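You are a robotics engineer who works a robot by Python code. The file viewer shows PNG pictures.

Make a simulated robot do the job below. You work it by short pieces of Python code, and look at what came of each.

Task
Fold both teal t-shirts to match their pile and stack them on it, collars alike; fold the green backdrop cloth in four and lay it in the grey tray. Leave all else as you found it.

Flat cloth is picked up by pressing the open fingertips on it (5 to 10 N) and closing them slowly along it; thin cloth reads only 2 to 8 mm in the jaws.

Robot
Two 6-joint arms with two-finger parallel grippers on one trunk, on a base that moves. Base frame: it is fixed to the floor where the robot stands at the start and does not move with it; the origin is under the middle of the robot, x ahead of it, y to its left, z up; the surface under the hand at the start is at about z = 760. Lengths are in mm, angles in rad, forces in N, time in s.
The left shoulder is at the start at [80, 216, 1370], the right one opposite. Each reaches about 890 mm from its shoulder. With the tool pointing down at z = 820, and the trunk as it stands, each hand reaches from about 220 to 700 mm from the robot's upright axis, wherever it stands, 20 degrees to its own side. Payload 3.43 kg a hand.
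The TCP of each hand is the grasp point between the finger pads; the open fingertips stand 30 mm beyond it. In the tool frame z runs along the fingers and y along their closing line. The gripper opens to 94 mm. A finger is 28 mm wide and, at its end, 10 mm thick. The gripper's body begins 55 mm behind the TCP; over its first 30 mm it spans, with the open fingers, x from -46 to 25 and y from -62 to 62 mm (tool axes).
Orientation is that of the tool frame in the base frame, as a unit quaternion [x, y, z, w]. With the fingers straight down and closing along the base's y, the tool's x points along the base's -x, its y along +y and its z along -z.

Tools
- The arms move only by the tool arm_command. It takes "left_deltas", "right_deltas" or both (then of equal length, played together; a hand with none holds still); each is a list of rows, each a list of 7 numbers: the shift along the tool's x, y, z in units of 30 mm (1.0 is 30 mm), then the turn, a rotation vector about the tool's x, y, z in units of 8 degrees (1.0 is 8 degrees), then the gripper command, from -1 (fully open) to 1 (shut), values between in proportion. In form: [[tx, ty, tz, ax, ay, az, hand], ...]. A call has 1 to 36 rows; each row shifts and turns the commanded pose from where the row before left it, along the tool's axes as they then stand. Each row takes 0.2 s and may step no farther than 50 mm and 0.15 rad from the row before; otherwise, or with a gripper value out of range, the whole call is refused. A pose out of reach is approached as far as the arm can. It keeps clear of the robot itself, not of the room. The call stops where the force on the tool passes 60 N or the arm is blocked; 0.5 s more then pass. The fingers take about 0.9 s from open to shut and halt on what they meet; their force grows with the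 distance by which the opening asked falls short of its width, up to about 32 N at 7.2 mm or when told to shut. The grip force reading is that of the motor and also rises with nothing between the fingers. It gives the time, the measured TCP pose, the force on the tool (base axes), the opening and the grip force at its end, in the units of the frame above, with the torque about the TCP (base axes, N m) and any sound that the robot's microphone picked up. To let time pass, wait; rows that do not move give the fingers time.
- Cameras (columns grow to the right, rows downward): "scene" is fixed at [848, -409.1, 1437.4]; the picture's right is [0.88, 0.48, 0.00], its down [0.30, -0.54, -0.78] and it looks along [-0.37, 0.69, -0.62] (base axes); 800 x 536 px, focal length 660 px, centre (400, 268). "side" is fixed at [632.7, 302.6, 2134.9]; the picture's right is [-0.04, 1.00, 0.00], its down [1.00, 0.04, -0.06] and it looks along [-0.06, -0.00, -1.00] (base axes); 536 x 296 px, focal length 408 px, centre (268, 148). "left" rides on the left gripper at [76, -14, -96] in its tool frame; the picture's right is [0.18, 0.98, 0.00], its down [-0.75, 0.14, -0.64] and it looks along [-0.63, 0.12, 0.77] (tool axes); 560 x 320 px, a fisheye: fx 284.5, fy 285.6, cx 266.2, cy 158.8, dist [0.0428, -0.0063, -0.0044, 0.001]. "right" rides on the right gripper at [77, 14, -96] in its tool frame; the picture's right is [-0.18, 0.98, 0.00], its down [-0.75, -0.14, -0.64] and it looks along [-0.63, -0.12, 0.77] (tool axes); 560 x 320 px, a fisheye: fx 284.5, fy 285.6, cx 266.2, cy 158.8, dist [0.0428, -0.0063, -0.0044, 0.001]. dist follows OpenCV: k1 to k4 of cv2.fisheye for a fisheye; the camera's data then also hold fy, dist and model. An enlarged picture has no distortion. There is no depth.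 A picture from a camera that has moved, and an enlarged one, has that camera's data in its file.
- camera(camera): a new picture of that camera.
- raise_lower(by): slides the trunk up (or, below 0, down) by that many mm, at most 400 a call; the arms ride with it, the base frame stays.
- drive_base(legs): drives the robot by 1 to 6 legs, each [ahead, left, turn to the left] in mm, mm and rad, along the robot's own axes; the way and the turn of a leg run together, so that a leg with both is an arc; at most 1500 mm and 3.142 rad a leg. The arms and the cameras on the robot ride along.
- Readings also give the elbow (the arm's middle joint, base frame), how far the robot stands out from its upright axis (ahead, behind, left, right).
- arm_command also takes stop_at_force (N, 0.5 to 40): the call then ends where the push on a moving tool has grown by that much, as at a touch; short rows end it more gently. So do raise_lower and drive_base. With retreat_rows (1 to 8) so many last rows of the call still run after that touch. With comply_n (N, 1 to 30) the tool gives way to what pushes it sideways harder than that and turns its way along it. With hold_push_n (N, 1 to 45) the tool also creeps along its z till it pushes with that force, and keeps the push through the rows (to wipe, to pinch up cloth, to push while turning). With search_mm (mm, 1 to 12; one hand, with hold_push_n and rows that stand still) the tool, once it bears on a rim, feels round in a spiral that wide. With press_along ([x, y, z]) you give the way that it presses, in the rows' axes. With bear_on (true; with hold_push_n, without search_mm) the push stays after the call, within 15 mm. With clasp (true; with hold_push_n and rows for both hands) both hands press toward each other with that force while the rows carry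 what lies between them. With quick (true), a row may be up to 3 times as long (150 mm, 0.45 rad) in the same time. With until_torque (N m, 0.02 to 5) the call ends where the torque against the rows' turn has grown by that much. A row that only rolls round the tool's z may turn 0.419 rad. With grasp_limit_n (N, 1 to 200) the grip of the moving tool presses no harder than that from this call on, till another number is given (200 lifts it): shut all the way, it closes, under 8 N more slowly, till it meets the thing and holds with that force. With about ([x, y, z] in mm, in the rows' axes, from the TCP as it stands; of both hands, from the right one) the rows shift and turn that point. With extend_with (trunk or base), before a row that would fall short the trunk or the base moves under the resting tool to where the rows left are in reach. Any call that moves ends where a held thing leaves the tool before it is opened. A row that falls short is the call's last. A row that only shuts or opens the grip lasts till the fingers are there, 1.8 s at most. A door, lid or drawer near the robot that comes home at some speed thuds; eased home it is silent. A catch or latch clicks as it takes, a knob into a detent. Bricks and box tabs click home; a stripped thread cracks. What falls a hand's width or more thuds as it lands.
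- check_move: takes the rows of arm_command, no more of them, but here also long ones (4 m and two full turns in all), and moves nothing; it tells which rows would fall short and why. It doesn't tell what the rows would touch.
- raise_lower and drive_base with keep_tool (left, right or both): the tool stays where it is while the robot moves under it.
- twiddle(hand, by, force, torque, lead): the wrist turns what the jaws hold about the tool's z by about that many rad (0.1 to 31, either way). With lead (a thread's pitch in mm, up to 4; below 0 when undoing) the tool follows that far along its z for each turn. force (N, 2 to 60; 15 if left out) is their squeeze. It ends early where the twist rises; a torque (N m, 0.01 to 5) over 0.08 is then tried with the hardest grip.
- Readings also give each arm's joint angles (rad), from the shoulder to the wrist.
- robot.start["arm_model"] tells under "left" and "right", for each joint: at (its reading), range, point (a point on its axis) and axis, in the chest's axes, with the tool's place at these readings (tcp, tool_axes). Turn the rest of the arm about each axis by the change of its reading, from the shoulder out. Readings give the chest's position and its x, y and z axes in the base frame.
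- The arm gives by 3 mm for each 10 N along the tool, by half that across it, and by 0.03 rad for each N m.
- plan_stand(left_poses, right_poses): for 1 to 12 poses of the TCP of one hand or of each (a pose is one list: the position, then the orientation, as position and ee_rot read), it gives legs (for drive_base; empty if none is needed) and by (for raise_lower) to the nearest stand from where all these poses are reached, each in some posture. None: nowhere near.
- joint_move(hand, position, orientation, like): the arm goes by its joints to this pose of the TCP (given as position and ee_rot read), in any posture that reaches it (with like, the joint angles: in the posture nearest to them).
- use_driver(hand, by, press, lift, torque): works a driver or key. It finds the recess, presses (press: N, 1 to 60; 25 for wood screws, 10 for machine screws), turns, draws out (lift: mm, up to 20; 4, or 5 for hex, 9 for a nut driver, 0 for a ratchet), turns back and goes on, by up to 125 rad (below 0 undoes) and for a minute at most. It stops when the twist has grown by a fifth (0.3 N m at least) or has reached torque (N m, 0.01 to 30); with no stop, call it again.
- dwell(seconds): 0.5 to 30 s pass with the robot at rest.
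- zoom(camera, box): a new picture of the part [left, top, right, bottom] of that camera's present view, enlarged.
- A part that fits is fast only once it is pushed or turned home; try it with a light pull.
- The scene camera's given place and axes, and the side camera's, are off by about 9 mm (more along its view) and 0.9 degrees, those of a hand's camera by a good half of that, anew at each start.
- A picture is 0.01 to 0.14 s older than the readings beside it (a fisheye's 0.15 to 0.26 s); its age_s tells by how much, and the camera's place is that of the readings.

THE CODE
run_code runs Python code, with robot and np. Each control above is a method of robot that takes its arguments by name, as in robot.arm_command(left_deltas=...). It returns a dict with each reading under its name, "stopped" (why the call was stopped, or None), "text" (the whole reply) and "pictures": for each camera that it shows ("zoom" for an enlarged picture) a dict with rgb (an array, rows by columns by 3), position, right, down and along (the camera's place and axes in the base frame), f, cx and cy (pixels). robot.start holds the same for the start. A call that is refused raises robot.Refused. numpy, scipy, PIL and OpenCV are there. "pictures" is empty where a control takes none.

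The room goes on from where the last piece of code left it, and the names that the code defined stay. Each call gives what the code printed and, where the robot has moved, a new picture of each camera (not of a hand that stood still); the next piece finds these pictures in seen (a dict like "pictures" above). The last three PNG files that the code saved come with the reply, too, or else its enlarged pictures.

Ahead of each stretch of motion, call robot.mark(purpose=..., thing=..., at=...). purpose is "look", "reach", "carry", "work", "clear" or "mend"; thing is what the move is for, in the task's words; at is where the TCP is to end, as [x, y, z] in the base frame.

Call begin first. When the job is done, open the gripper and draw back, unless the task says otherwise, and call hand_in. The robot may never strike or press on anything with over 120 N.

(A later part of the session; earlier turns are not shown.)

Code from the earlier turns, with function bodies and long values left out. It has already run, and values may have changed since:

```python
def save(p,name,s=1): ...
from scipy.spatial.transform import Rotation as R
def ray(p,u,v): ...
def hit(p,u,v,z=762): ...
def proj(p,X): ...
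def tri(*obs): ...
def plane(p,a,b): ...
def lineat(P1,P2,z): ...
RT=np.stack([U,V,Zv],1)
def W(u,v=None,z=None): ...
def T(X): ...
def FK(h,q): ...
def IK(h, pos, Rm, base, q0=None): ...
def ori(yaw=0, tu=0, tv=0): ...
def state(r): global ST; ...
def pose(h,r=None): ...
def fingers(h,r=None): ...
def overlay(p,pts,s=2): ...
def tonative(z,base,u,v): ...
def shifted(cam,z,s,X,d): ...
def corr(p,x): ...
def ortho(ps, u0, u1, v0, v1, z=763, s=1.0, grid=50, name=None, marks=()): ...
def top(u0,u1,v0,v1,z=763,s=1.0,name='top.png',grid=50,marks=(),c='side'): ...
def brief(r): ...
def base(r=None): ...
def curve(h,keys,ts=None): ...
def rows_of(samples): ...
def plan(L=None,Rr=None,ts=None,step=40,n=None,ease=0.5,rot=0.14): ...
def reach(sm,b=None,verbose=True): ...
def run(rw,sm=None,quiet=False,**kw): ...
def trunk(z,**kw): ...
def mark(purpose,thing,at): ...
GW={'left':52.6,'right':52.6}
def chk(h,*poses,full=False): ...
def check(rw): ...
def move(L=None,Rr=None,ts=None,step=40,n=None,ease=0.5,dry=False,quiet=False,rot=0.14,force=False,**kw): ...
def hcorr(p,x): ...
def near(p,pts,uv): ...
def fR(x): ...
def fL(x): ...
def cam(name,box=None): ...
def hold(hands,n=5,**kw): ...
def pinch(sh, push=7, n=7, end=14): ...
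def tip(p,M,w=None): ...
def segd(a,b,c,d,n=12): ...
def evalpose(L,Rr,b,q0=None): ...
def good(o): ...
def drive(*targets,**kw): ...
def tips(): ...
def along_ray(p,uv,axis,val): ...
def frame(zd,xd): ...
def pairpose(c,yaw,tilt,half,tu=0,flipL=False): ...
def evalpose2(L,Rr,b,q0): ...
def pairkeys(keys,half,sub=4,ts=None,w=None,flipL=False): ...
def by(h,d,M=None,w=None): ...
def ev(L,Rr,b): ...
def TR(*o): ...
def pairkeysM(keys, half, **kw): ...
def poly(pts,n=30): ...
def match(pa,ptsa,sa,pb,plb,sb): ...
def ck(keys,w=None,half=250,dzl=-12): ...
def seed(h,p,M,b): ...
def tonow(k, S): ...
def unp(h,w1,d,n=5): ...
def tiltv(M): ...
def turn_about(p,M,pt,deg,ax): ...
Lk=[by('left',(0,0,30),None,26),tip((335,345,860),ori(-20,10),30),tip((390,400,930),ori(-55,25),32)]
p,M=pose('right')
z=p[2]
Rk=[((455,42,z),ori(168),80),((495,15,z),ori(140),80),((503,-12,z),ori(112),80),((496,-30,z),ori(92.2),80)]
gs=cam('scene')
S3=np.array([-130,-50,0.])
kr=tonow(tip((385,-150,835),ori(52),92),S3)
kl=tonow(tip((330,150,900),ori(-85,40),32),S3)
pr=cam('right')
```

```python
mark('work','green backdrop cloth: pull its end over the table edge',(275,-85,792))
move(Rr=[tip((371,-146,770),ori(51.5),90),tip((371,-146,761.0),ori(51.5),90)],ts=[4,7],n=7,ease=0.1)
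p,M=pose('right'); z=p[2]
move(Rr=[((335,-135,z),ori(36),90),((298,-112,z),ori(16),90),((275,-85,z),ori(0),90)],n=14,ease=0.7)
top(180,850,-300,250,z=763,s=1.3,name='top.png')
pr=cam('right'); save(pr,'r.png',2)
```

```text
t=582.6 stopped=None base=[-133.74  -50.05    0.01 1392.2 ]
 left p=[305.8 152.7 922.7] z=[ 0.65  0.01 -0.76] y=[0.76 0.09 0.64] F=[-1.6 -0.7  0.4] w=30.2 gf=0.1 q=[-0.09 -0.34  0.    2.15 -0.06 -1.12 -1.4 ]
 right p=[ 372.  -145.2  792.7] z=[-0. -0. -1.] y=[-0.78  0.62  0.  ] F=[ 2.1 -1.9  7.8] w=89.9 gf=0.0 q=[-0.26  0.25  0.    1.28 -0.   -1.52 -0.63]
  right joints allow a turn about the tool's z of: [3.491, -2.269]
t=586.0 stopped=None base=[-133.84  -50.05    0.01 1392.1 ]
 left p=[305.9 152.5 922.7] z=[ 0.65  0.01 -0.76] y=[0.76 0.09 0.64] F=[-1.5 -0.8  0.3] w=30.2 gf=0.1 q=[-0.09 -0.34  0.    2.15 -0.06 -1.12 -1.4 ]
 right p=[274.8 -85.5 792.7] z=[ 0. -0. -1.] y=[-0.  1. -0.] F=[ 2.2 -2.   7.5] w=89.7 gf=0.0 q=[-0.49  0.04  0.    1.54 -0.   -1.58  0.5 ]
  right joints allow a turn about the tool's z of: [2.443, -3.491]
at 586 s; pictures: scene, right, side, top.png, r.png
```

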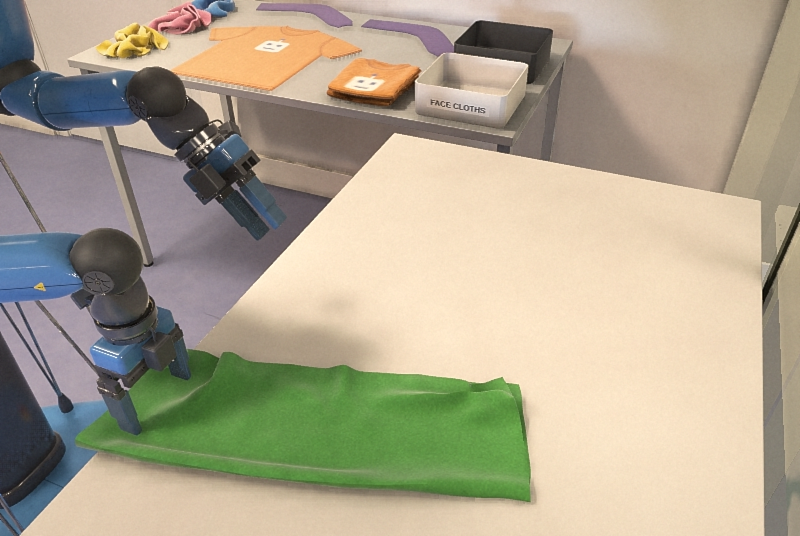

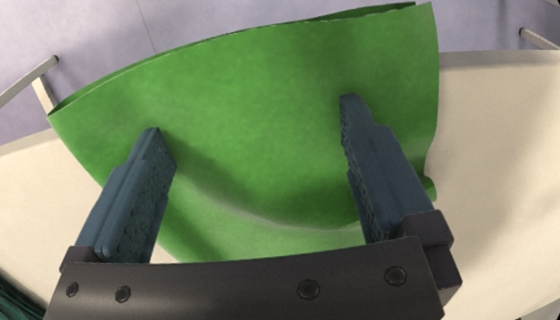

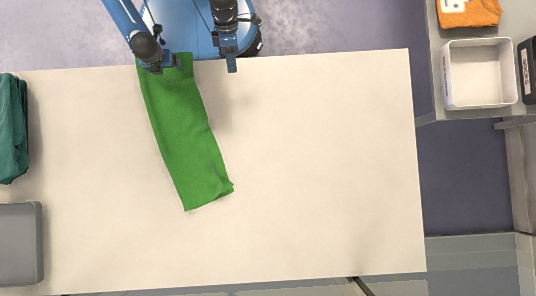

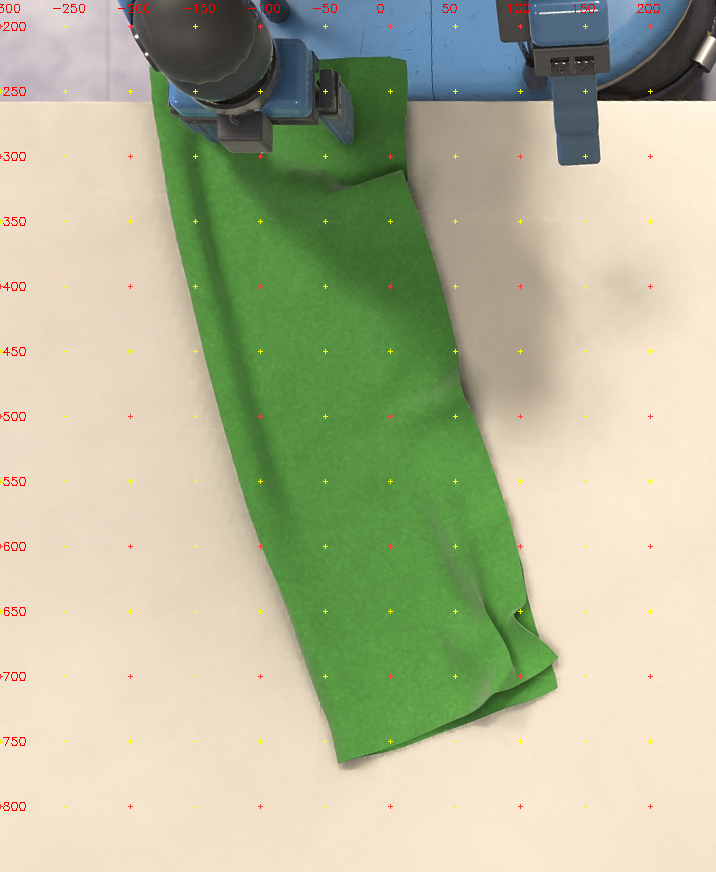

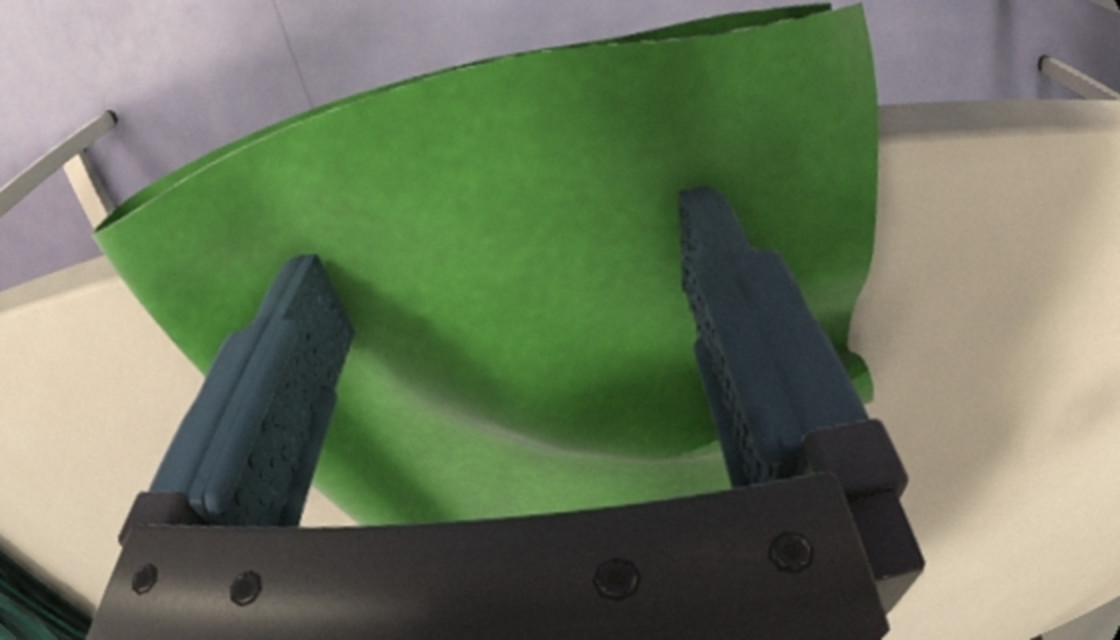

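```python
def PP(u,z,t,vc=-90.5,half=76.5,w=None): return tip((u,vc+half,z),ori(-90,t),w),tip((u,vc-half,z),ori(90,t),w)
seq=dict(pre=PP(200,770,75),grip=PP(250,762,75),mid=PP(225,1000,65),top=PP(215,1255,70),fwd=PP(395,1250,70),rev=PP(565,1027,60),end=PP(315,786,55))
for bu in (-450,-400,-350,-300):
  for cz in (1300,1392,1450):
    b=(bu,-90,0,cz); o={k:evalpose(*P,b) for k,P in seq.items()}
    print(bu,cz,{k:(max(x['left']['e'],x['right']['e']),x['left']['st'],x['aa']) if not good(x) else 'ok' for k,x in o.items()},o['grip']['left']['q'].round(2))
```

```text
-450 1300 {'pre': 'ok', 'grip': 'ok', 'mid': 'ok', 'top': 'ok', 'fwd': 'ok', 'rev': (74, 136, 153), 'end': 'ok'} [-0.34  0.26  0.    0.99 -1.71 -0.33  0.24]
-450 1392 {'pre': 'ok', 'grip': (18, 160, 153), 'mid': 'ok', 'top': 'ok', 'fwd': 'ok', 'rev': (99, 165, 153), 'end': (12, 165, 153)} [-0.33  0.54  0.    0.22 -2.56 -0.57  1.17]
-450 1450 {'pre': (31, 177, 153), 'grip': (58, 184, 153), 'mid': 'ok', 'top': 'ok', 'fwd': 'ok', 'rev': (120, 203, 153), 'end': (51, 194, 153)} [-0.32  0.51  0.    0.22 -2.58 -0.49  1.19]
-400 1300 {'pre': 'ok', 'grip': 'ok', 'mid': 'ok', 'top': 'ok', 'fwd': 'ok', 'rev': (28, 136, 153), 'end': 'ok'} [-0.39  0.1   0.    1.2  -1.54 -0.37  0.08]
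-400 1392 {'pre': 'ok', 'grip': 'ok', 'mid': 'ok', 'top': 'ok', 'fwd': 'ok', 'rev': (53, 165, 153), 'end': 'ok'} [-0.39  0.36  0.    0.45 -2.43 -0.59  1.05]
-400 1450 {'pre': (12, 170, 153), 'grip': (36, 177, 153), 'mid': 'ok', 'top': 'ok', 'fwd': 'ok', 'rev': (75, 203, 153), 'end': (19, 191, 153)} [-0.37  0.45  0.    0.22 -2.56 -0.61  1.21]
-350 1300 {'pre': 'ok', 'grip': 'ok', 'mid': 'ok', 'top': 'ok', 'fwd': 'ok', 'rev': 'ok', 'end': 'ok'} [-0.44 -0.03  0.    1.35 -1.48 -0.43  0.03]
-350 1392 {'pre': 'ok', 'grip': 'ok', 'mid': 'ok', 'top': 'ok', 'fwd': 'ok', 'rev': (8, 165, 153), 'end': 'ok'} [-0.44  0.15  0.    0.8  -2.2  -0.54  0.82]
-350 1450 {'pre': 'ok', 'grip': (18, 170, 153), 'mid': 'ok', 'top': 'ok', 'fwd': 'ok', 'rev': (31, 203, 153), 'end': 'ok'} [-0.43  0.38  0.    0.22 -2.52 -0.73  1.22]
-300 1300 {'pre': 'ok', 'grip': 'ok', 'mid': 'ok', 'top': (8, 136, 139), 'fwd': 'ok', 'rev': 'ok', 'end': 'ok'} [-0.52 -0.15  0.    1.48 -1.47 -0.5   0.04]
-300 1392 {'pre': 'ok', 'grip': 'ok', 'mid': 'ok', 'top': (5, 131, 143), 'fwd': 'ok', 'rev': 'ok', 'end': 'ok'} [-0.52 -0.    0.    0.98 -2.05 -0.57  0.7 ]
-300 1450 {'pre': 'ok', 'grip': 'ok', 'mid': 'ok', 'top': 'ok', 'fwd': 'ok', 'rev': 'ok', 'end': 'ok'} [-0.52  0.32  0.    0.22 -2.46 -0.85  1.23]
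at 586 s; pictures: none, as the robot has not moved
```

```python
S4=np.array([-345,-90,0.])
for t in (60,65,70):
    o=evalpose(*PP(250,762,t),(*S4,1345)); print(t,good(o),o['left']['q'].round(2),o['right']['q'].round(2))
mark('reach','green backdrop cloth, its overhanging end',(223,-167,774))
l0,r0=PP(190,830,64,w=40)
kl,kr=tonow(l0,S4),tonow(r0,S4)
move(L=[by('left',(10,-10,0)),kl],Rr=[by('right',(0,0,40),None,80),kr],ts=[1,4],dry=True)
print(kl[0],kr[0])
```

```text
60 True [-0.42  0.01  0.    1.35 -0.83 -0.5  -0.58] [-0.42  0.    0.    1.35 -0.83 -0.5  -0.59]
65 True [-0.43  0.    0.    1.3  -1.12 -0.44 -0.3 ] [-0.43 -0.    0.    1.3  -1.12 -0.43 -0.3 ]
70 True [-0.44  0.    0.    1.23 -1.47 -0.42  0.05] [-0.44  0.    0.    1.23 -1.47 -0.41  0.05]
check: 23 every row is in reach
 reach left n 23 err 0 elbow zmin 1029 q [-0.52 -0.17  0.    1.55 -1.   -0.56 -0.4 ]
 reach right n 23 err 0 elbow zmin 1028 q [-0.52 -0.17  0.    1.55 -1.   -0.56 -0.4 ]
[373.49  30.52 843.15] [ 374.87 -122.47  843.15]
at 586 s; pictures: scene, side
```

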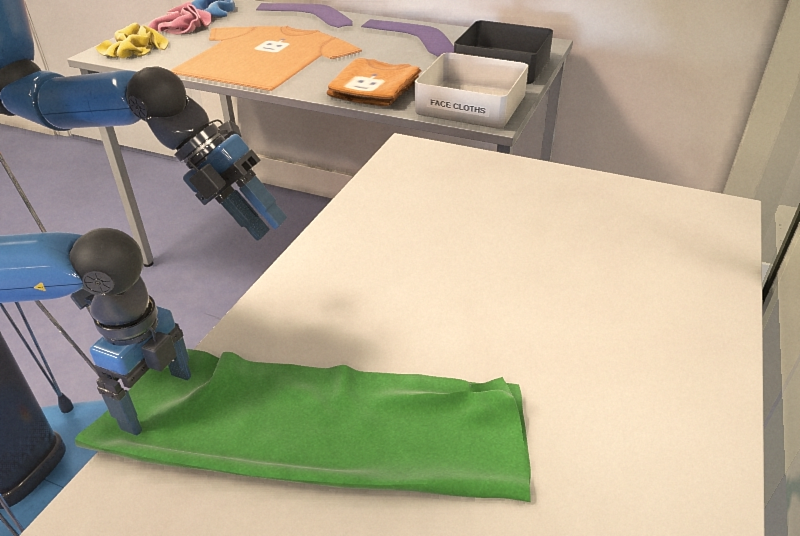

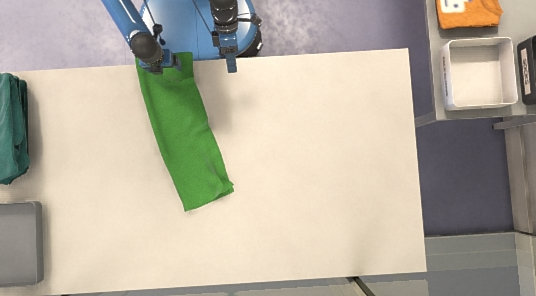

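```python
move(L=[by('left',(10,-10,0)),kl],Rr=[by('right',(0,0,40),None,80),kr],ts=[1,4],quiet=True)
drive(tuple(S4))
trunk(1328)
print(tips())
pl=cam('left',[130,0,400,200]); save(pl,'l.png',1.2)
pr=cam('right',[130,0,400,200]); save(pr,'r.png',1.2)
top(180,400,-260,80,z=761,s=2.5,name='top.png')
```

```text
t=592.9 stopped=None base=[-346.16  -86.85   -0.   1392.1 ]
 left p=[155.  -18.1 845.9] z=[ 0.9  -0.01 -0.43] y=[ 0.43 -0.01  0.9 ] F=[-2.5  0.  -0.5] w=39.3 gf=0.1 q=[-0.53 -0.16  0.    1.55 -1.   -0.56 -0.4 ]
 right p=[ 154.2 -170.9  844.1] z=[ 0.9  -0.01 -0.44] y=[-0.44  0.01 -0.9 ] F=[ 2.1 -3.5 -0.9] w=41.6 gf=0.1 q=[-0.51 -0.17  0.    1.55 -0.99 -0.55 -0.41]
t=594.2 stopped=None base=[-345.96  -86.87   -0.   1328.3 ]
 left p=[158.8 -17.2 779.1] z=[ 0.9  -0.01 -0.44] y=[ 0.44 -0.01  0.9 ] F=[-1.1  0.1 -0.1] w=39.3 gf=0.0 q=[-0.53 -0.17  0.    1.55 -1.   -0.56 -0.4 ]
 right p=[ 158.1 -171.   778.2] z=[ 0.9  -0.   -0.44] y=[-0.44  0.01 -0.9 ] F=[ 3.7 -3.2  0.7] w=41.6 gf=0.1 q=[-0.51 -0.18  0.    1.56 -0.99 -0.55 -0.41]
[array([185.73, -17.47, 765.93]), array([ 185.03, -171.12,  764.93])]
at 594 s; pictures: scene, right, left, side, l.png, r.png, top.png
```

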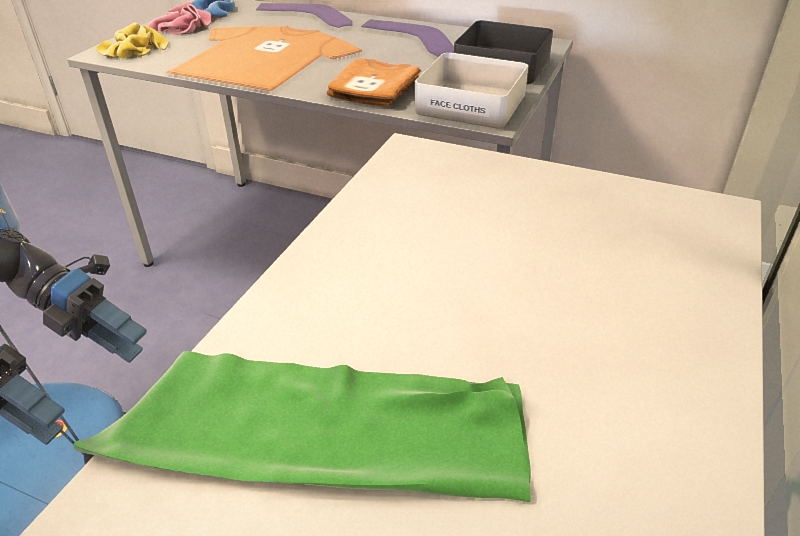

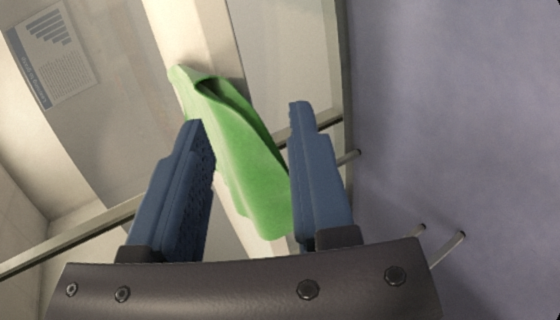

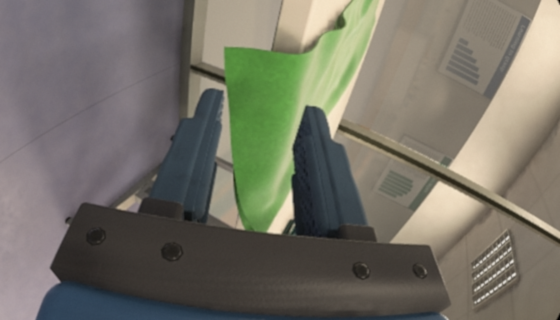

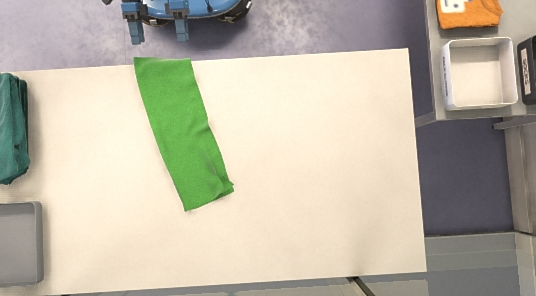

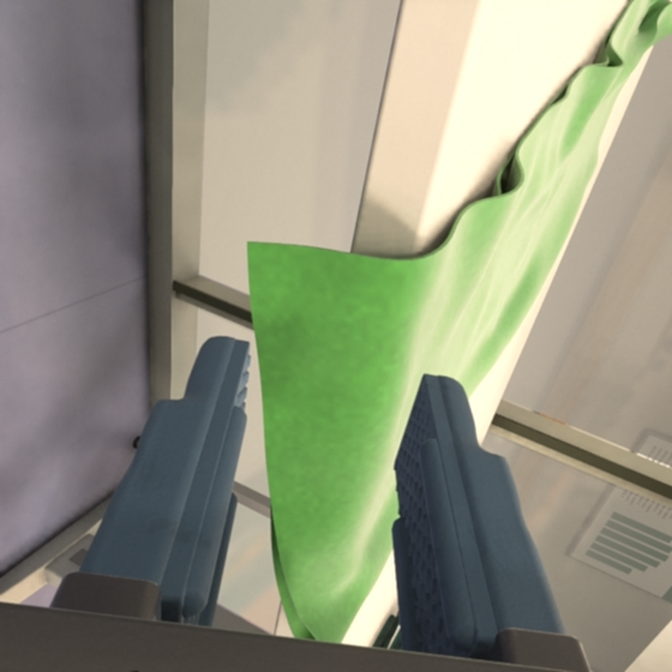

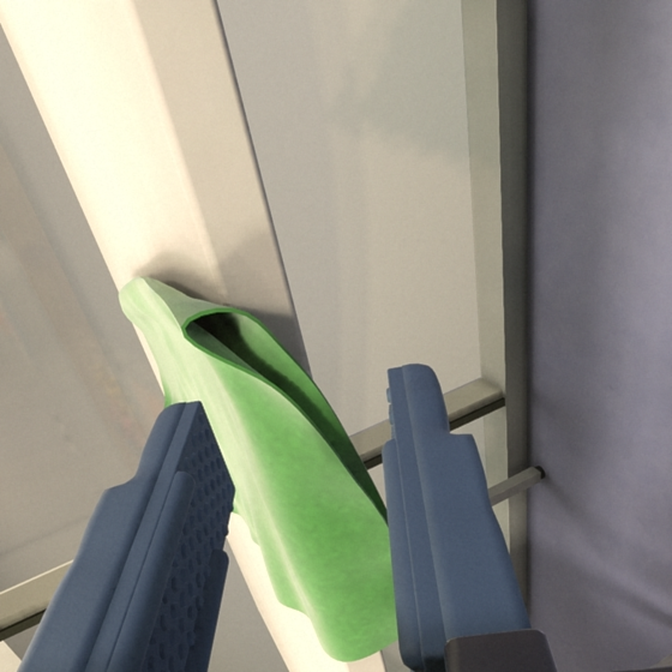

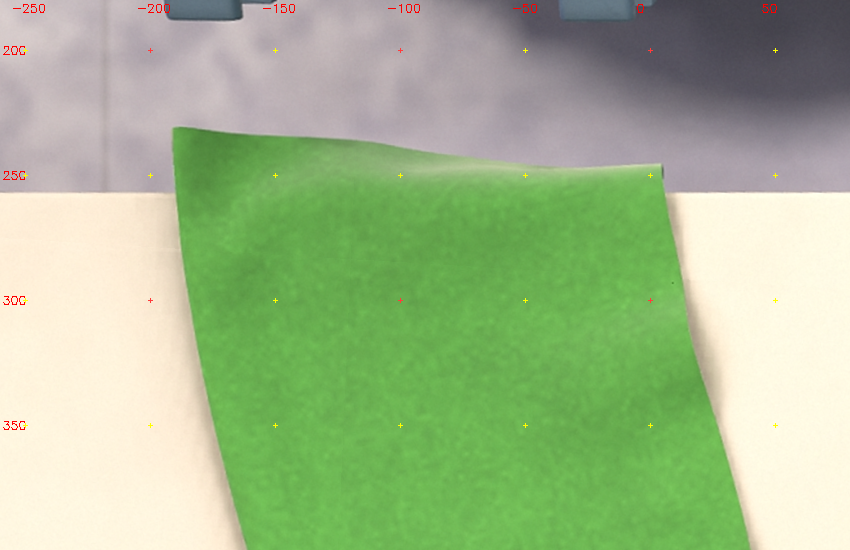

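```python
print(tips(), base())
```

```text
[array([185.73, -17.47, 765.93]), array([ 185.03, -171.12,  764.93])] [-345.96  -86.87   -0.   1328.3 ]
at 594 s; pictures: none, as the robot has not moved
```

```python
pl=cam('left'); pr=cam('right'); save(pl,'l.png',2); save(pr,'r.png',2)
top(150,850,-350,250,z=762,s=1.3)
```

```text
at 594 s; pictures: l.png, r.png, top.png
```

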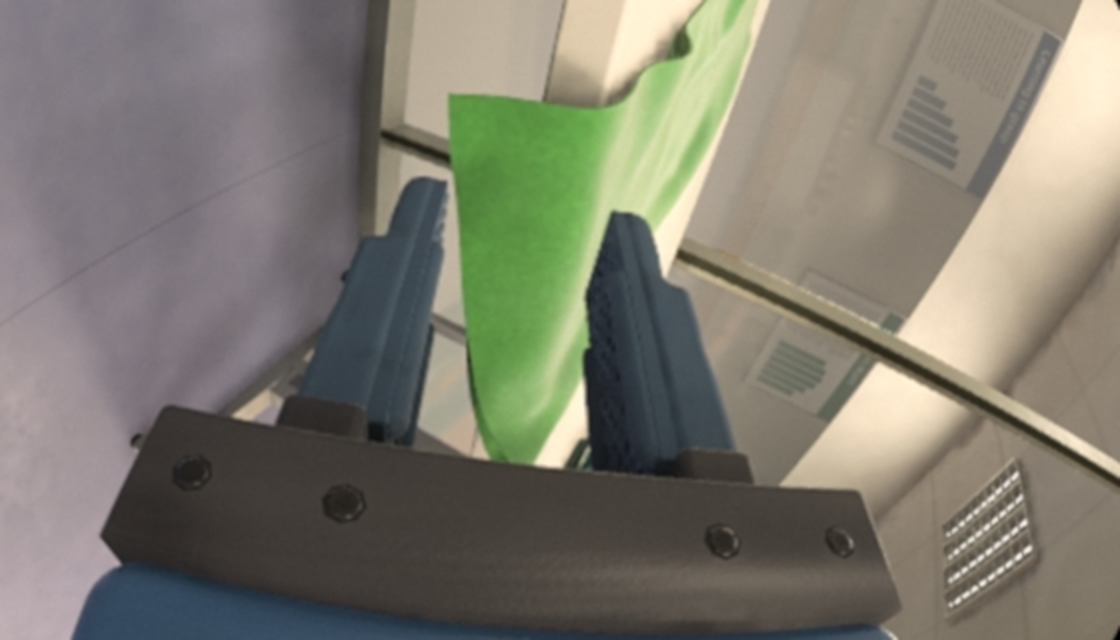

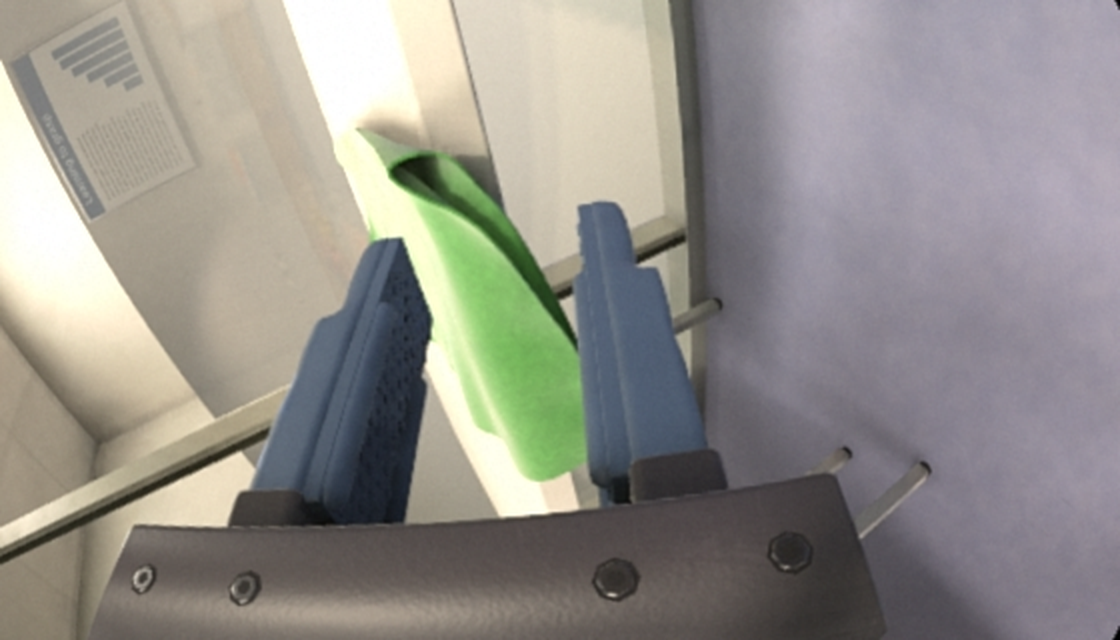

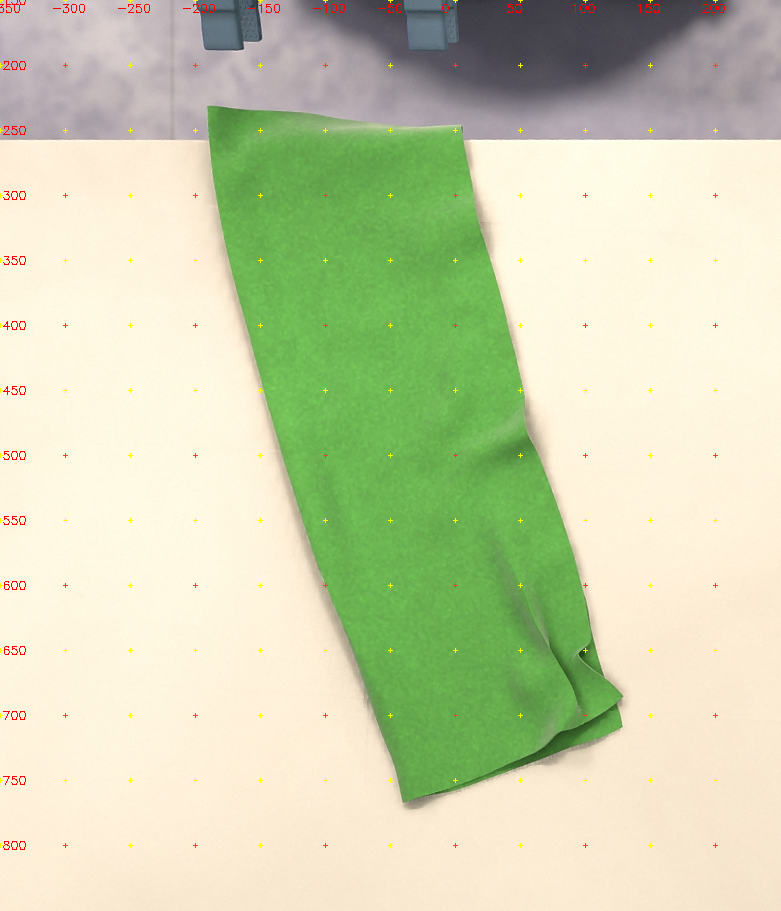

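```python
def hitu(p,x,y,u):
    o,d=ray(p,x,y); o=T(o); d=RT.T@d
    return np.round(o+d*(u-o[0])/d[0],1)
for (x,y) in [(450,95),(455,200),(465,330),(478,420),(546,102),(610,108)]:
    print('L',x,y,[hitu(pl,x/2,y/2,u) for u in (236,244,252)])
for (x,y) in [(390,170),(440,205),(520,280),(575,340),(440,153),(490,200),(540,270),(358,128)]:
    print('R',x,y,[hitu(pr,x/2,y/2,u) for u in (231,240,250)])
print(pose('left'),pose('right'))
z1=cam('left',[180,10,400,240]); z2=cam('right',[150,40,340,260]); save(z1,'zl.png',1.5); save(z2,'zr.png',1.5)
```

```text
L 450 95 [array([236. ,  -7.3, 709.5]), array([244. , -10.5, 704.7]), array([252. , -13.8, 699.9])]
L 455 200 [array([236. , -47.2, 716.7]), array([244. , -52.4, 712.3]), array([252. , -57.6, 707.8])]
L 465 330 [array([ 236. , -107.4,  728.6]), array([ 244. , -115.5,  724.7]), array([ 252. , -123.6,  720.8])]
L 478 420 [array([ 236. , -160.5,  742.1]), array([ 244. , -171.2,  738.8]), array([ 252. , -181.9,  735.6])]
L 546 102 [array([236. ,   0.9, 745.2]), array([244. ,  -2. , 742.1]), array([252. ,  -4.8, 739. ])]
L 610 108 [array([236. ,   5.9, 766.2]), array([244. ,   3.3, 764.1]), array([252. ,   0.6, 762. ])]
R 390 170 [array([ 231. , -187.4,  776.9]), array([ 240. , -184.2,  775.9]), array([ 250. , -180.6,  774.7])]
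R 440 205 [array([ 231. , -170.5,  765.8]), array([ 240. , -166.4,  764.1]), array([ 250. , -161.7,  762.2])]
R 520 280 [array([ 231. , -131.9,  746.6]), array([ 240. , -125.5,  743.8]), array([ 250. , -118.5,  740.8])]
R 575 340 [array([231. , -93.9, 730.4]), array([240. , -85.4, 726.7]), array([250. , -76. , 722.6])]
R 440 153 [array([ 231. , -186.6,  761. ]), array([ 240. , -183.3,  759. ]), array([ 250. , -179.7,  756.9])]
R 490 200 [array([ 231. , -165.5,  749.7]), array([ 240. , -161.1,  747.1]), array([ 250. , -156.1,  744.2])]
R 540 270 [array([ 231. , -132.3,  738.4]), array([ 240. , -125.9,  735.1]), array([ 250. , -118.9,  731.6])]
R 358 128 [array([ 231. , -202.9,  781.6]), array([ 240. , -200.5,  780.9]), array([ 250. , -197.9,  780. ])]
(array([158.78, -17.22, 779.1 ]), array([[ 0.01,  0.44,  0.9 ],
       [ 1.  , -0.01, -0.01],
       [ 0.  ,  0.9 , -0.44]])) (array([ 158.13, -170.99,  778.2 ]), array([[-0.01, -0.44,  0.9 ],
       [-1.  ,  0.01, -0.  ],
       [-0.  , -0.9 , -0.44]]))
at 594 s; pictures: zl.png, zr.png
```

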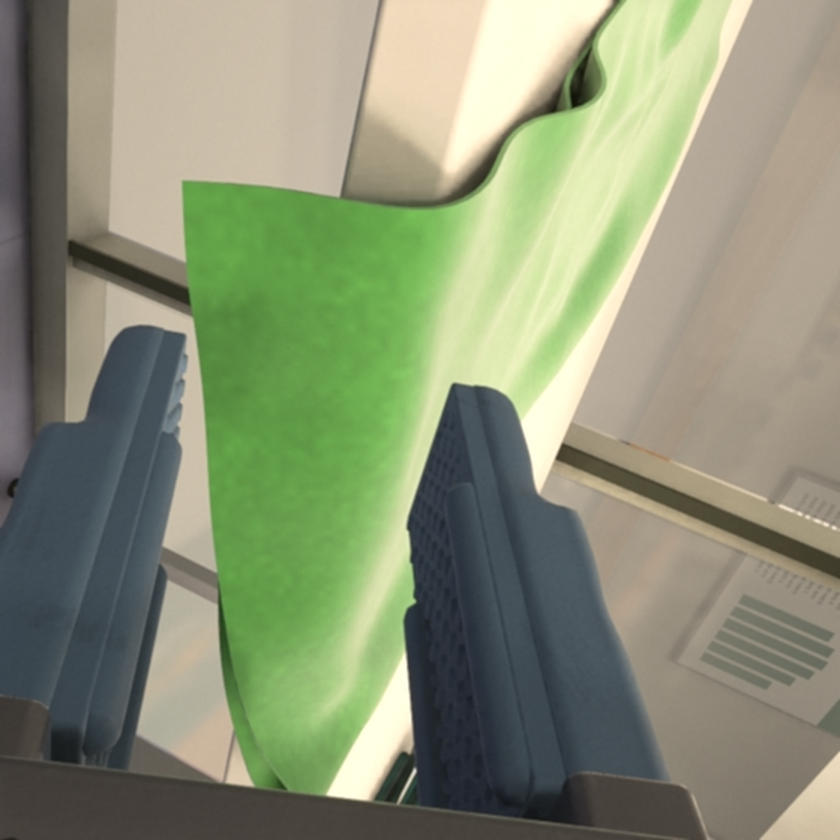

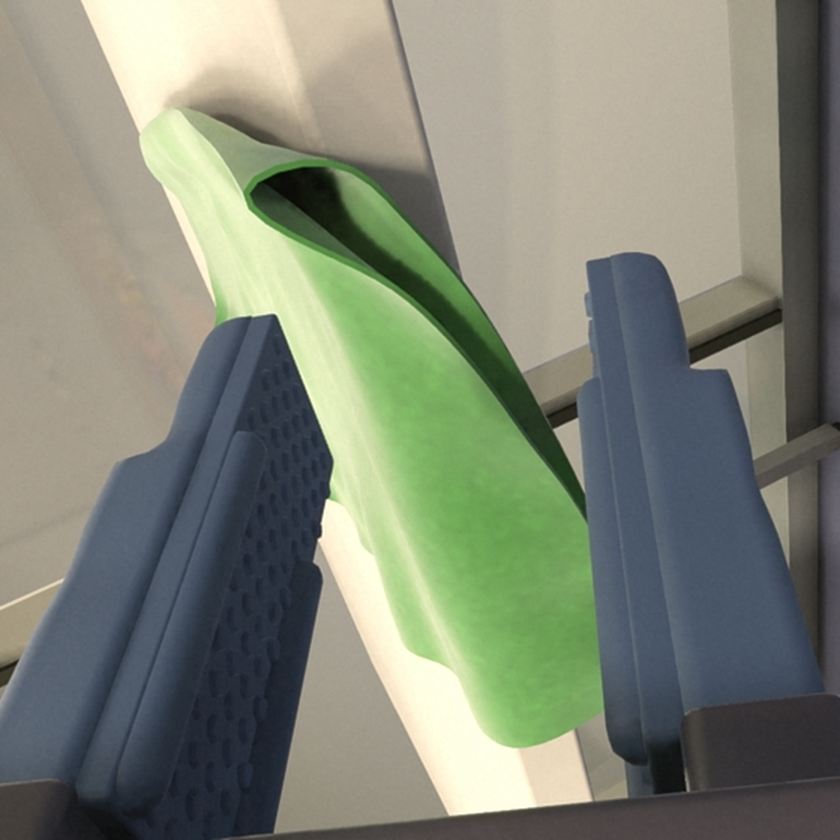

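```python
def oriY(side,tilt,yaw=0): return R.from_euler('z',yaw,degrees=True).as_matrix()@ori(-90 if side=='left' else 90,tilt)
b=base()
for t in (80,90,100):
    for cz in (1328,1280,1230):
        bb=b.copy(); bb[3]=cz
        print(t,cz,[ev(tip((u,-20,z),oriY('left',t,10)),tip((249,-172,762),oriY('right',68,10)),bb) for u,z in ((283,739),(228,760))])
print(GW)
```

```text
80 1328 [(True, {'left': (0, 127, 288, 987), 'right': (0, 99, 283, 964)}), (True, {'left': (0, 87, 283, 968), 'right': (0, 99, 283, 964)})]
80 1280 [(True, {'left': (0, 95, 286, 927), 'right': (0, 100, 281, 916)}), (True, {'left': (0, 86, 282, 917), 'right': (0, 100, 281, 916)})]
80 1230 [(True, {'left': (0, 81, 284, 872), 'right': (0, 92, 279, 866)}), (False, {'left': (0, 71, 281, 866), 'right': (0, 92, 279, 866)})]
90 1328 [(False, {'left': (8, 139, 292, 1020), 'right': (0, 99, 283, 964)}), (True, {'left': (0, 95, 284, 974), 'right': (0, 99, 283, 964)})]
90 1280 [(True, {'left': (0, 108, 287, 935), 'right': (0, 100, 281, 916)}), (True, {'left': (0, 85, 282, 919), 'right': (0, 100, 281, 916)})]
90 1230 [(True, {'left': (0, 82, 285, 875), 'right': (0, 92, 279, 866)}), (False, {'left': (0, 69, 282, 867), 'right': (0, 92, 279, 866)})]
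100 1328 [(False, {'left': (34, 139, 292, 1016), 'right': (0, 99, 283, 964)}), (False, {'left': (5, 135, 288, 1007), 'right': (0, 99, 283, 964)})]
100 1280 [(False, {'left': (5, 132, 292, 973), 'right': (0, 100, 281, 916)}), (True, {'left': (0, 87, 284, 925), 'right': (0, 100, 281, 916)})]
100 1230 [(True, {'left': (0, 94, 287, 883), 'right': (0, 92, 279, 866)}), (False, {'left': (0, 71, 282, 868), 'right': (0, 92, 279, 866)})]
{'left': 40.0, 'right': 40.0}
at 594 s; pictures: none, as the robot has not moved
```

```python
mark('reach','green backdrop cloth',(223,-177,775))
Lk=[tip((205,-27,741),oriY('left',80,8),90), tip((245,-23,738),oriY('left',84,10),94), tip((280,-18,738),oriY('left',84,10),94)]
Rk=[tip((203,-179,763),oriY('right',69,8),54), tip((226,-175,762),oriY('right',70,10),54), tip((247,-172,762),oriY('right',70,10),52)]
r=move(L=Lk,Rr=Rk,ts=[1.3,2,2.8],n=12)
print(tips())
pl2=cam('left'); pr2=cam('right'); save(pl2,'l.png',2); save(pr2,'r.png',2)
```

```text
t=597.1 stopped=None base=[-345.96  -86.87   -0.   1328.3 ]
 left p=[250.9 -23.5 740.9] z=[ 0.98  0.17 -0.1 ] y=[0.1  0.01 0.99] F=[-0.8 -1.2 -0.7] w=94.0 gf=0.0 q=[-0.52  0.33  0.    0.53 -2.14 -0.87  0.87]
 right p=[ 219.6 -176.3  771.2] z=[ 0.93  0.16 -0.34] y=[-0.34 -0.06 -0.94] F=[ 5.  -5.1 -1.8] w=51.7 gf=0.0 q=[-0.31 -0.05  0.    1.34 -1.05 -0.15 -0.48]
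  left joints allow a turn about the tool's z of: [3.84, -2.094] | right joints allow a turn about the tool's z of: [3.491, -2.618]
[array([280.3 , -18.29, 737.8 ]), array([ 247.37, -171.61,  760.88])]
at 597 s; pictures: scene, right, left, side, l.png, r.png
```

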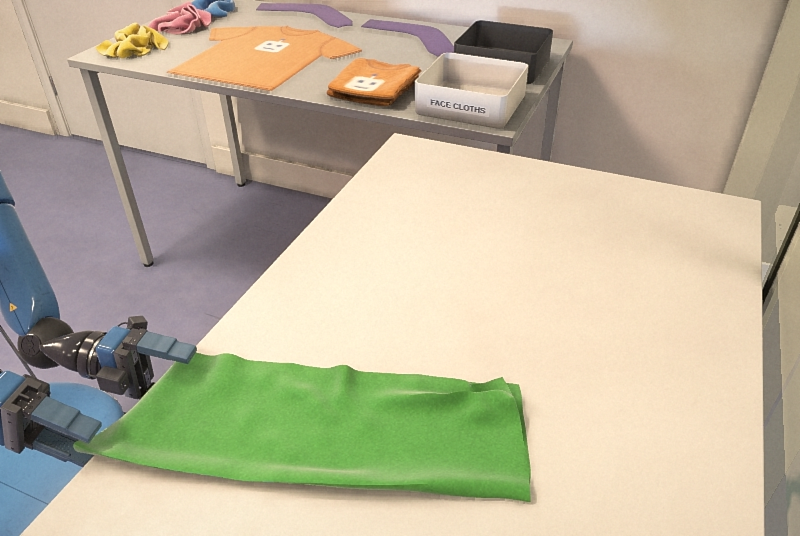

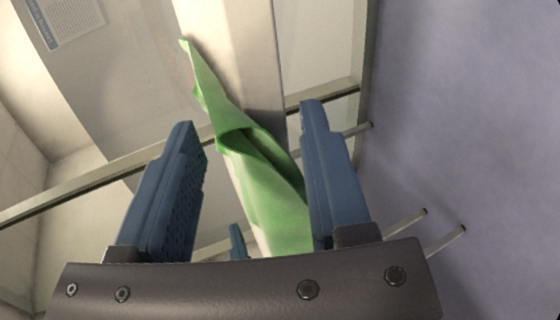

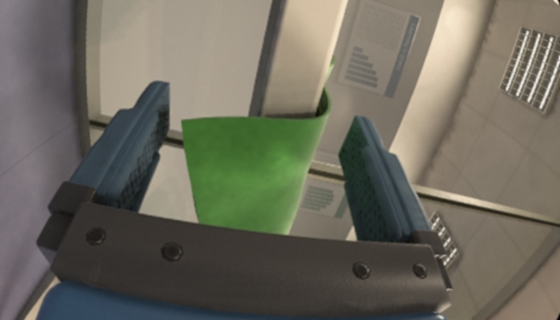

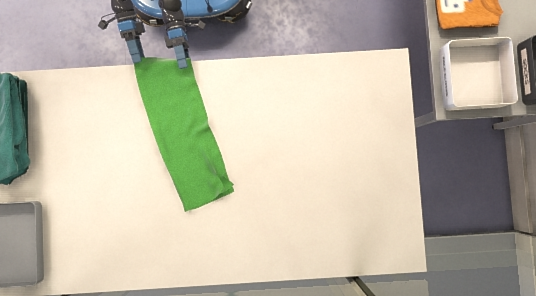

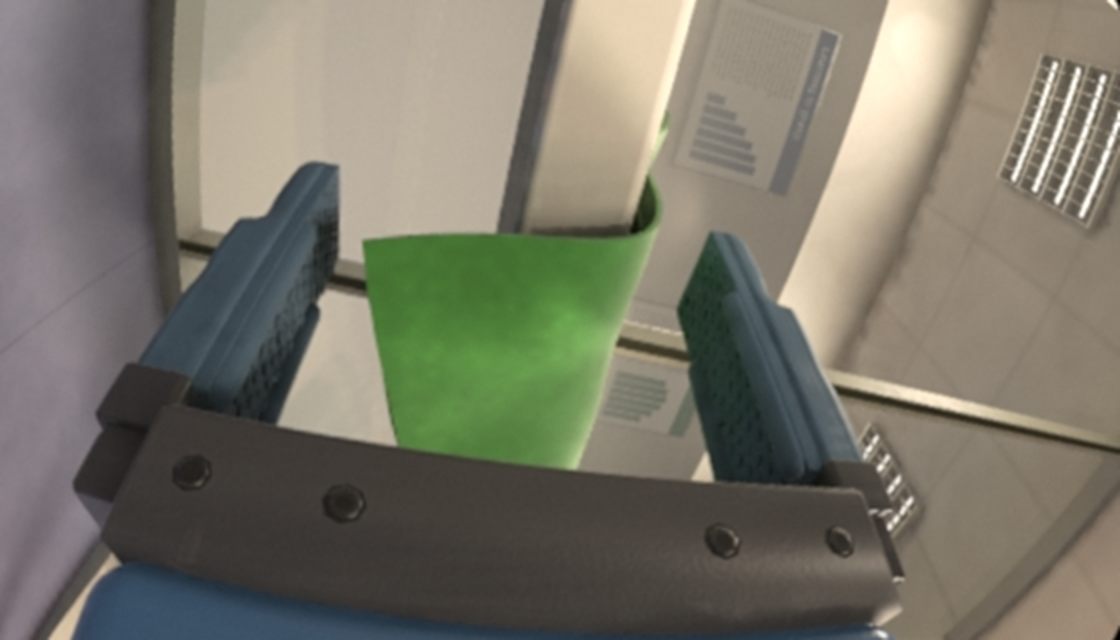

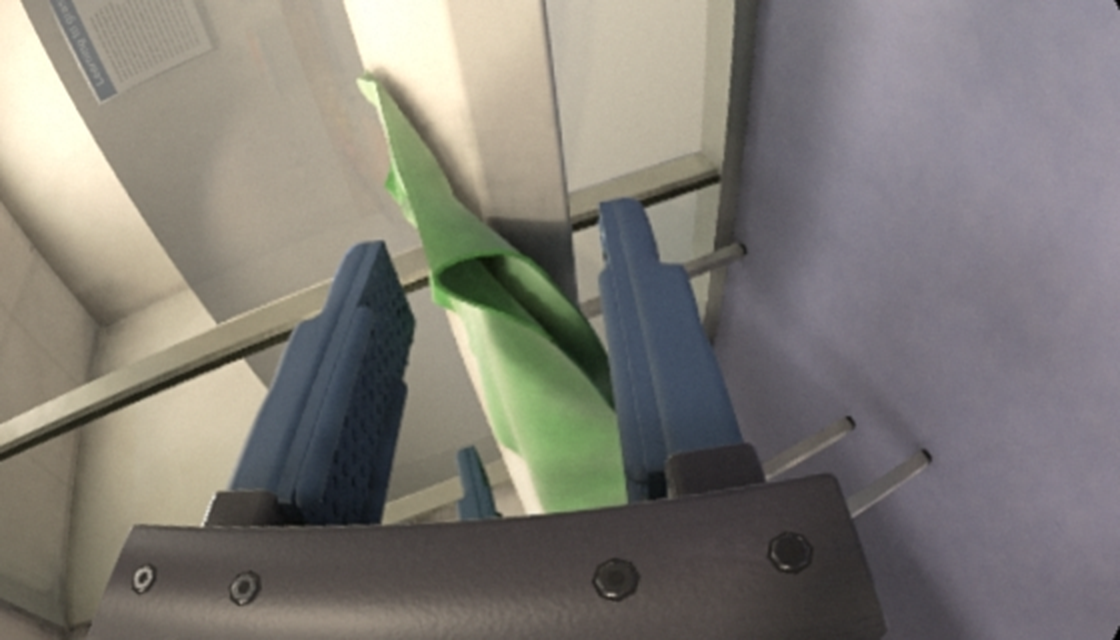

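```python
print('left corner',TR((pl,225,47.5),(pl2,181.5,120.5)))
print('fold top',TR((pr,195,85),(pr2,217.5,143)))
print('fold low',TR((pr,218,76.5),(pr2,245,128)))
for (x,y) in [(363,241),(380,340),(398,440),(520,233),(640,232)]:
    print('L',x,y,[hitu(pl2,x/2,y/2,u) for u in (240,246,252)])
for (x,y) in [(435,286),(490,256),(530,262),(580,315),(610,360),(500,320),(560,365)]:
    print('R',x,y,[hitu(pr2,x/2,y/2,u) for u in (228,234,242)])
z1=cam('left',[140,50,400,240]); z2=cam('right',[170,80,350,260]); save(z1,'zl.png',1.5); save(z2,'zr.png',1.5)
```

```text
left corner (array([235.5,  -6.9, 709.9]), [0.1, 0.1])
fold top (array([ 229.6, -188. ,  777.5]), [0.5, 0.5])
fold low (array([ 234. , -186.2,  763.3]), [1.7, 1.7])
L 363 241 [array([240. ,  -8.9, 708.5]), array([246. , -11.8, 706.6]), array([252. , -14.6, 704.6])]
L 380 340 [array([240. , -30.2, 713.3]), array([246. , -34.4, 711.7]), array([252. , -38.5, 710. ])]
L 398 440 [array([240. , -56.8, 718.8]), array([246. , -62.6, 717.5]), array([252. , -68.5, 716.2])]
L 520 233 [array([240. ,  -1.2, 737.4]), array([246. ,  -3.6, 737.3]), array([252. ,  -6. , 737.2])]
L 640 232 [array([240. ,   3.8, 758.2]), array([246. ,   1.8, 759.4]), array([252. ,  -0.3, 760.7])]
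R 435 286 [array([ 228. , -189.6,  778. ]), array([ 234. , -184.2,  777.9]), array([ 242. , -176.9,  777.7])]
R 490 256 [array([ 228., -192.,  766.]), array([ 234. , -186.7,  765. ]), array([ 242. , -179.7,  763.6])]
R 530 262 [array([ 228. , -186.8,  758.2]), array([ 234. , -181.2,  756.7]), array([ 242. , -173.7,  754.6])]
R 580 315 [array([ 228. , -165.4,  748.5]), array([ 234. , -158.2,  746.3]), array([ 242. , -148.7,  743.3])]
R 610 360 [array([ 228. , -143.5,  741.2]), array([ 234. , -134.8,  738.5]), array([ 242. , -123.1,  734.8])]
R 500 320 [array([ 228. , -173.6,  767.2]), array([ 234. , -167.1,  766.3]), array([ 242. , -158.3,  765.1])]
R 560 365 [array([ 228. , -149.9,  755.2]), array([ 234. , -141.6,  753.4]), array([ 242. , -130.6,  751.1])]
at 597 s; pictures: zl.png, zr.png
```

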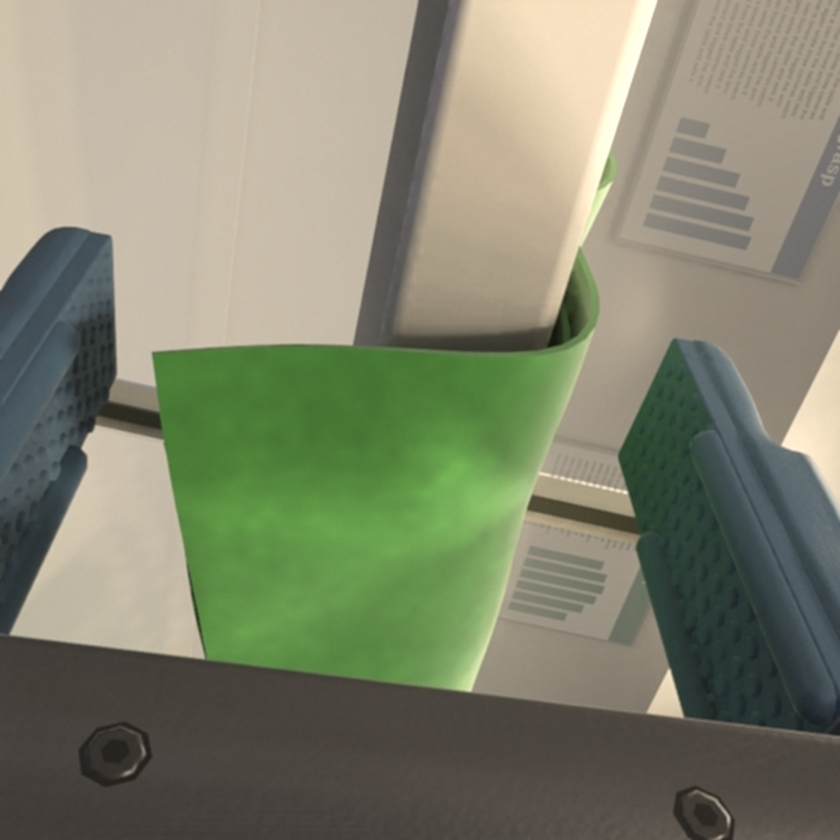

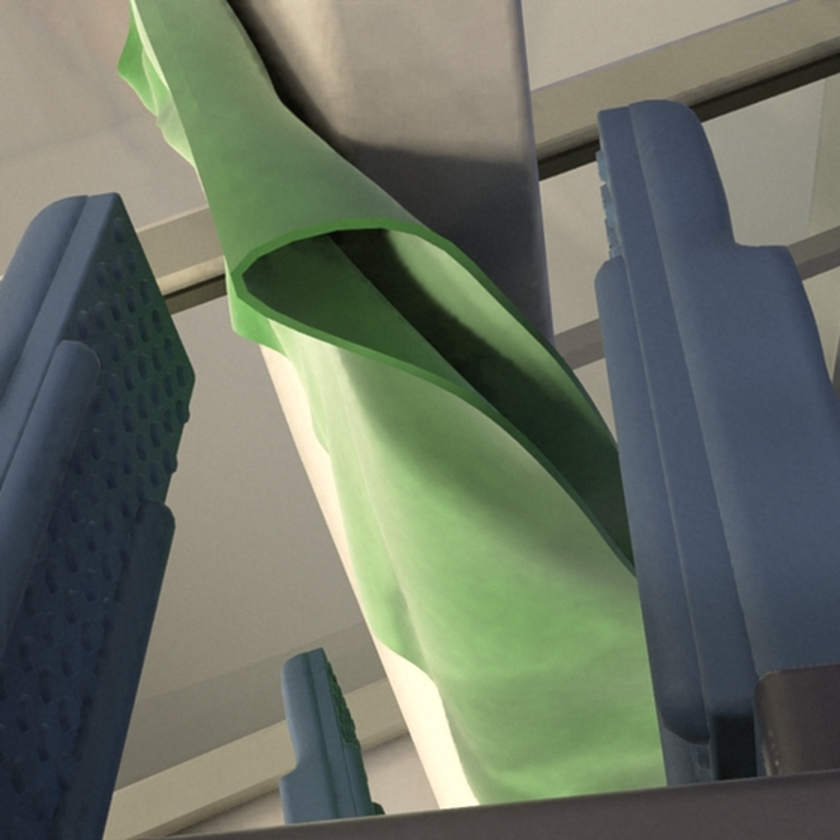

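```python
mark('reach','green backdrop cloth',(203,-30,772))
Lk=[tip((278,-18,752),oriY('left',85,10),94), tip((262,-21,760),oriY('left',85,10),94), tip((249,-23,769),oriY('left',84,10),86), tip((232,-25,767),oriY('left',78,10),26)]
Rk=[tip((248,-172,762),oriY('right',70,10),50), tip((249,-172,762),oriY('right',70,10),48), tip((250,-171.5,763),oriY('right',70,10),42), tip((251,-171,764),oriY('right',70,10),26)]
r=move(L=Lk,Rr=Rk,ts=[1,2,3,5],n=12,ease=0.3)
print(tips())
z1=cam('left',[140,50,400,240]); z2=cam('right',[170,80,350,260]); save(z1,'zl.png',1.2); save(z2,'zr.png',1.2)
top(150,450,-300,100,z=764,s=2.2)
```

```text
t=599.8 stopped=None base=[-345.96  -86.87   -0.   1328.3 ]
 left p=[203.4 -30.1 774. ] z=[ 0.96  0.17 -0.21] y=[0.2  0.04 0.98] F=[-0.1 -0.3  1.1] w=25.6 gf=0.2 q=[-0.61  0.04  0.    1.15 -1.66 -0.77  0.34]
 right p=[ 223.6 -176.4  774.6] z=[ 0.93  0.17 -0.34] y=[-0.33 -0.06 -0.94] F=[ 3.9 -3.8 -1.8] w=25.6 gf=0.0 q=[-0.3  -0.04  0.    1.34 -0.98 -0.14 -0.55]
  left joints allow a turn about the tool's z of: [3.316, -2.618] | right joints allow a turn about the tool's z of: [3.665, -2.443]
[array([232.33, -25.1 , 767.75]), array([ 251.38, -171.37,  764.43])]
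at 600 s; pictures: scene, right, left, side, zl.png, zr.png, top.png
```

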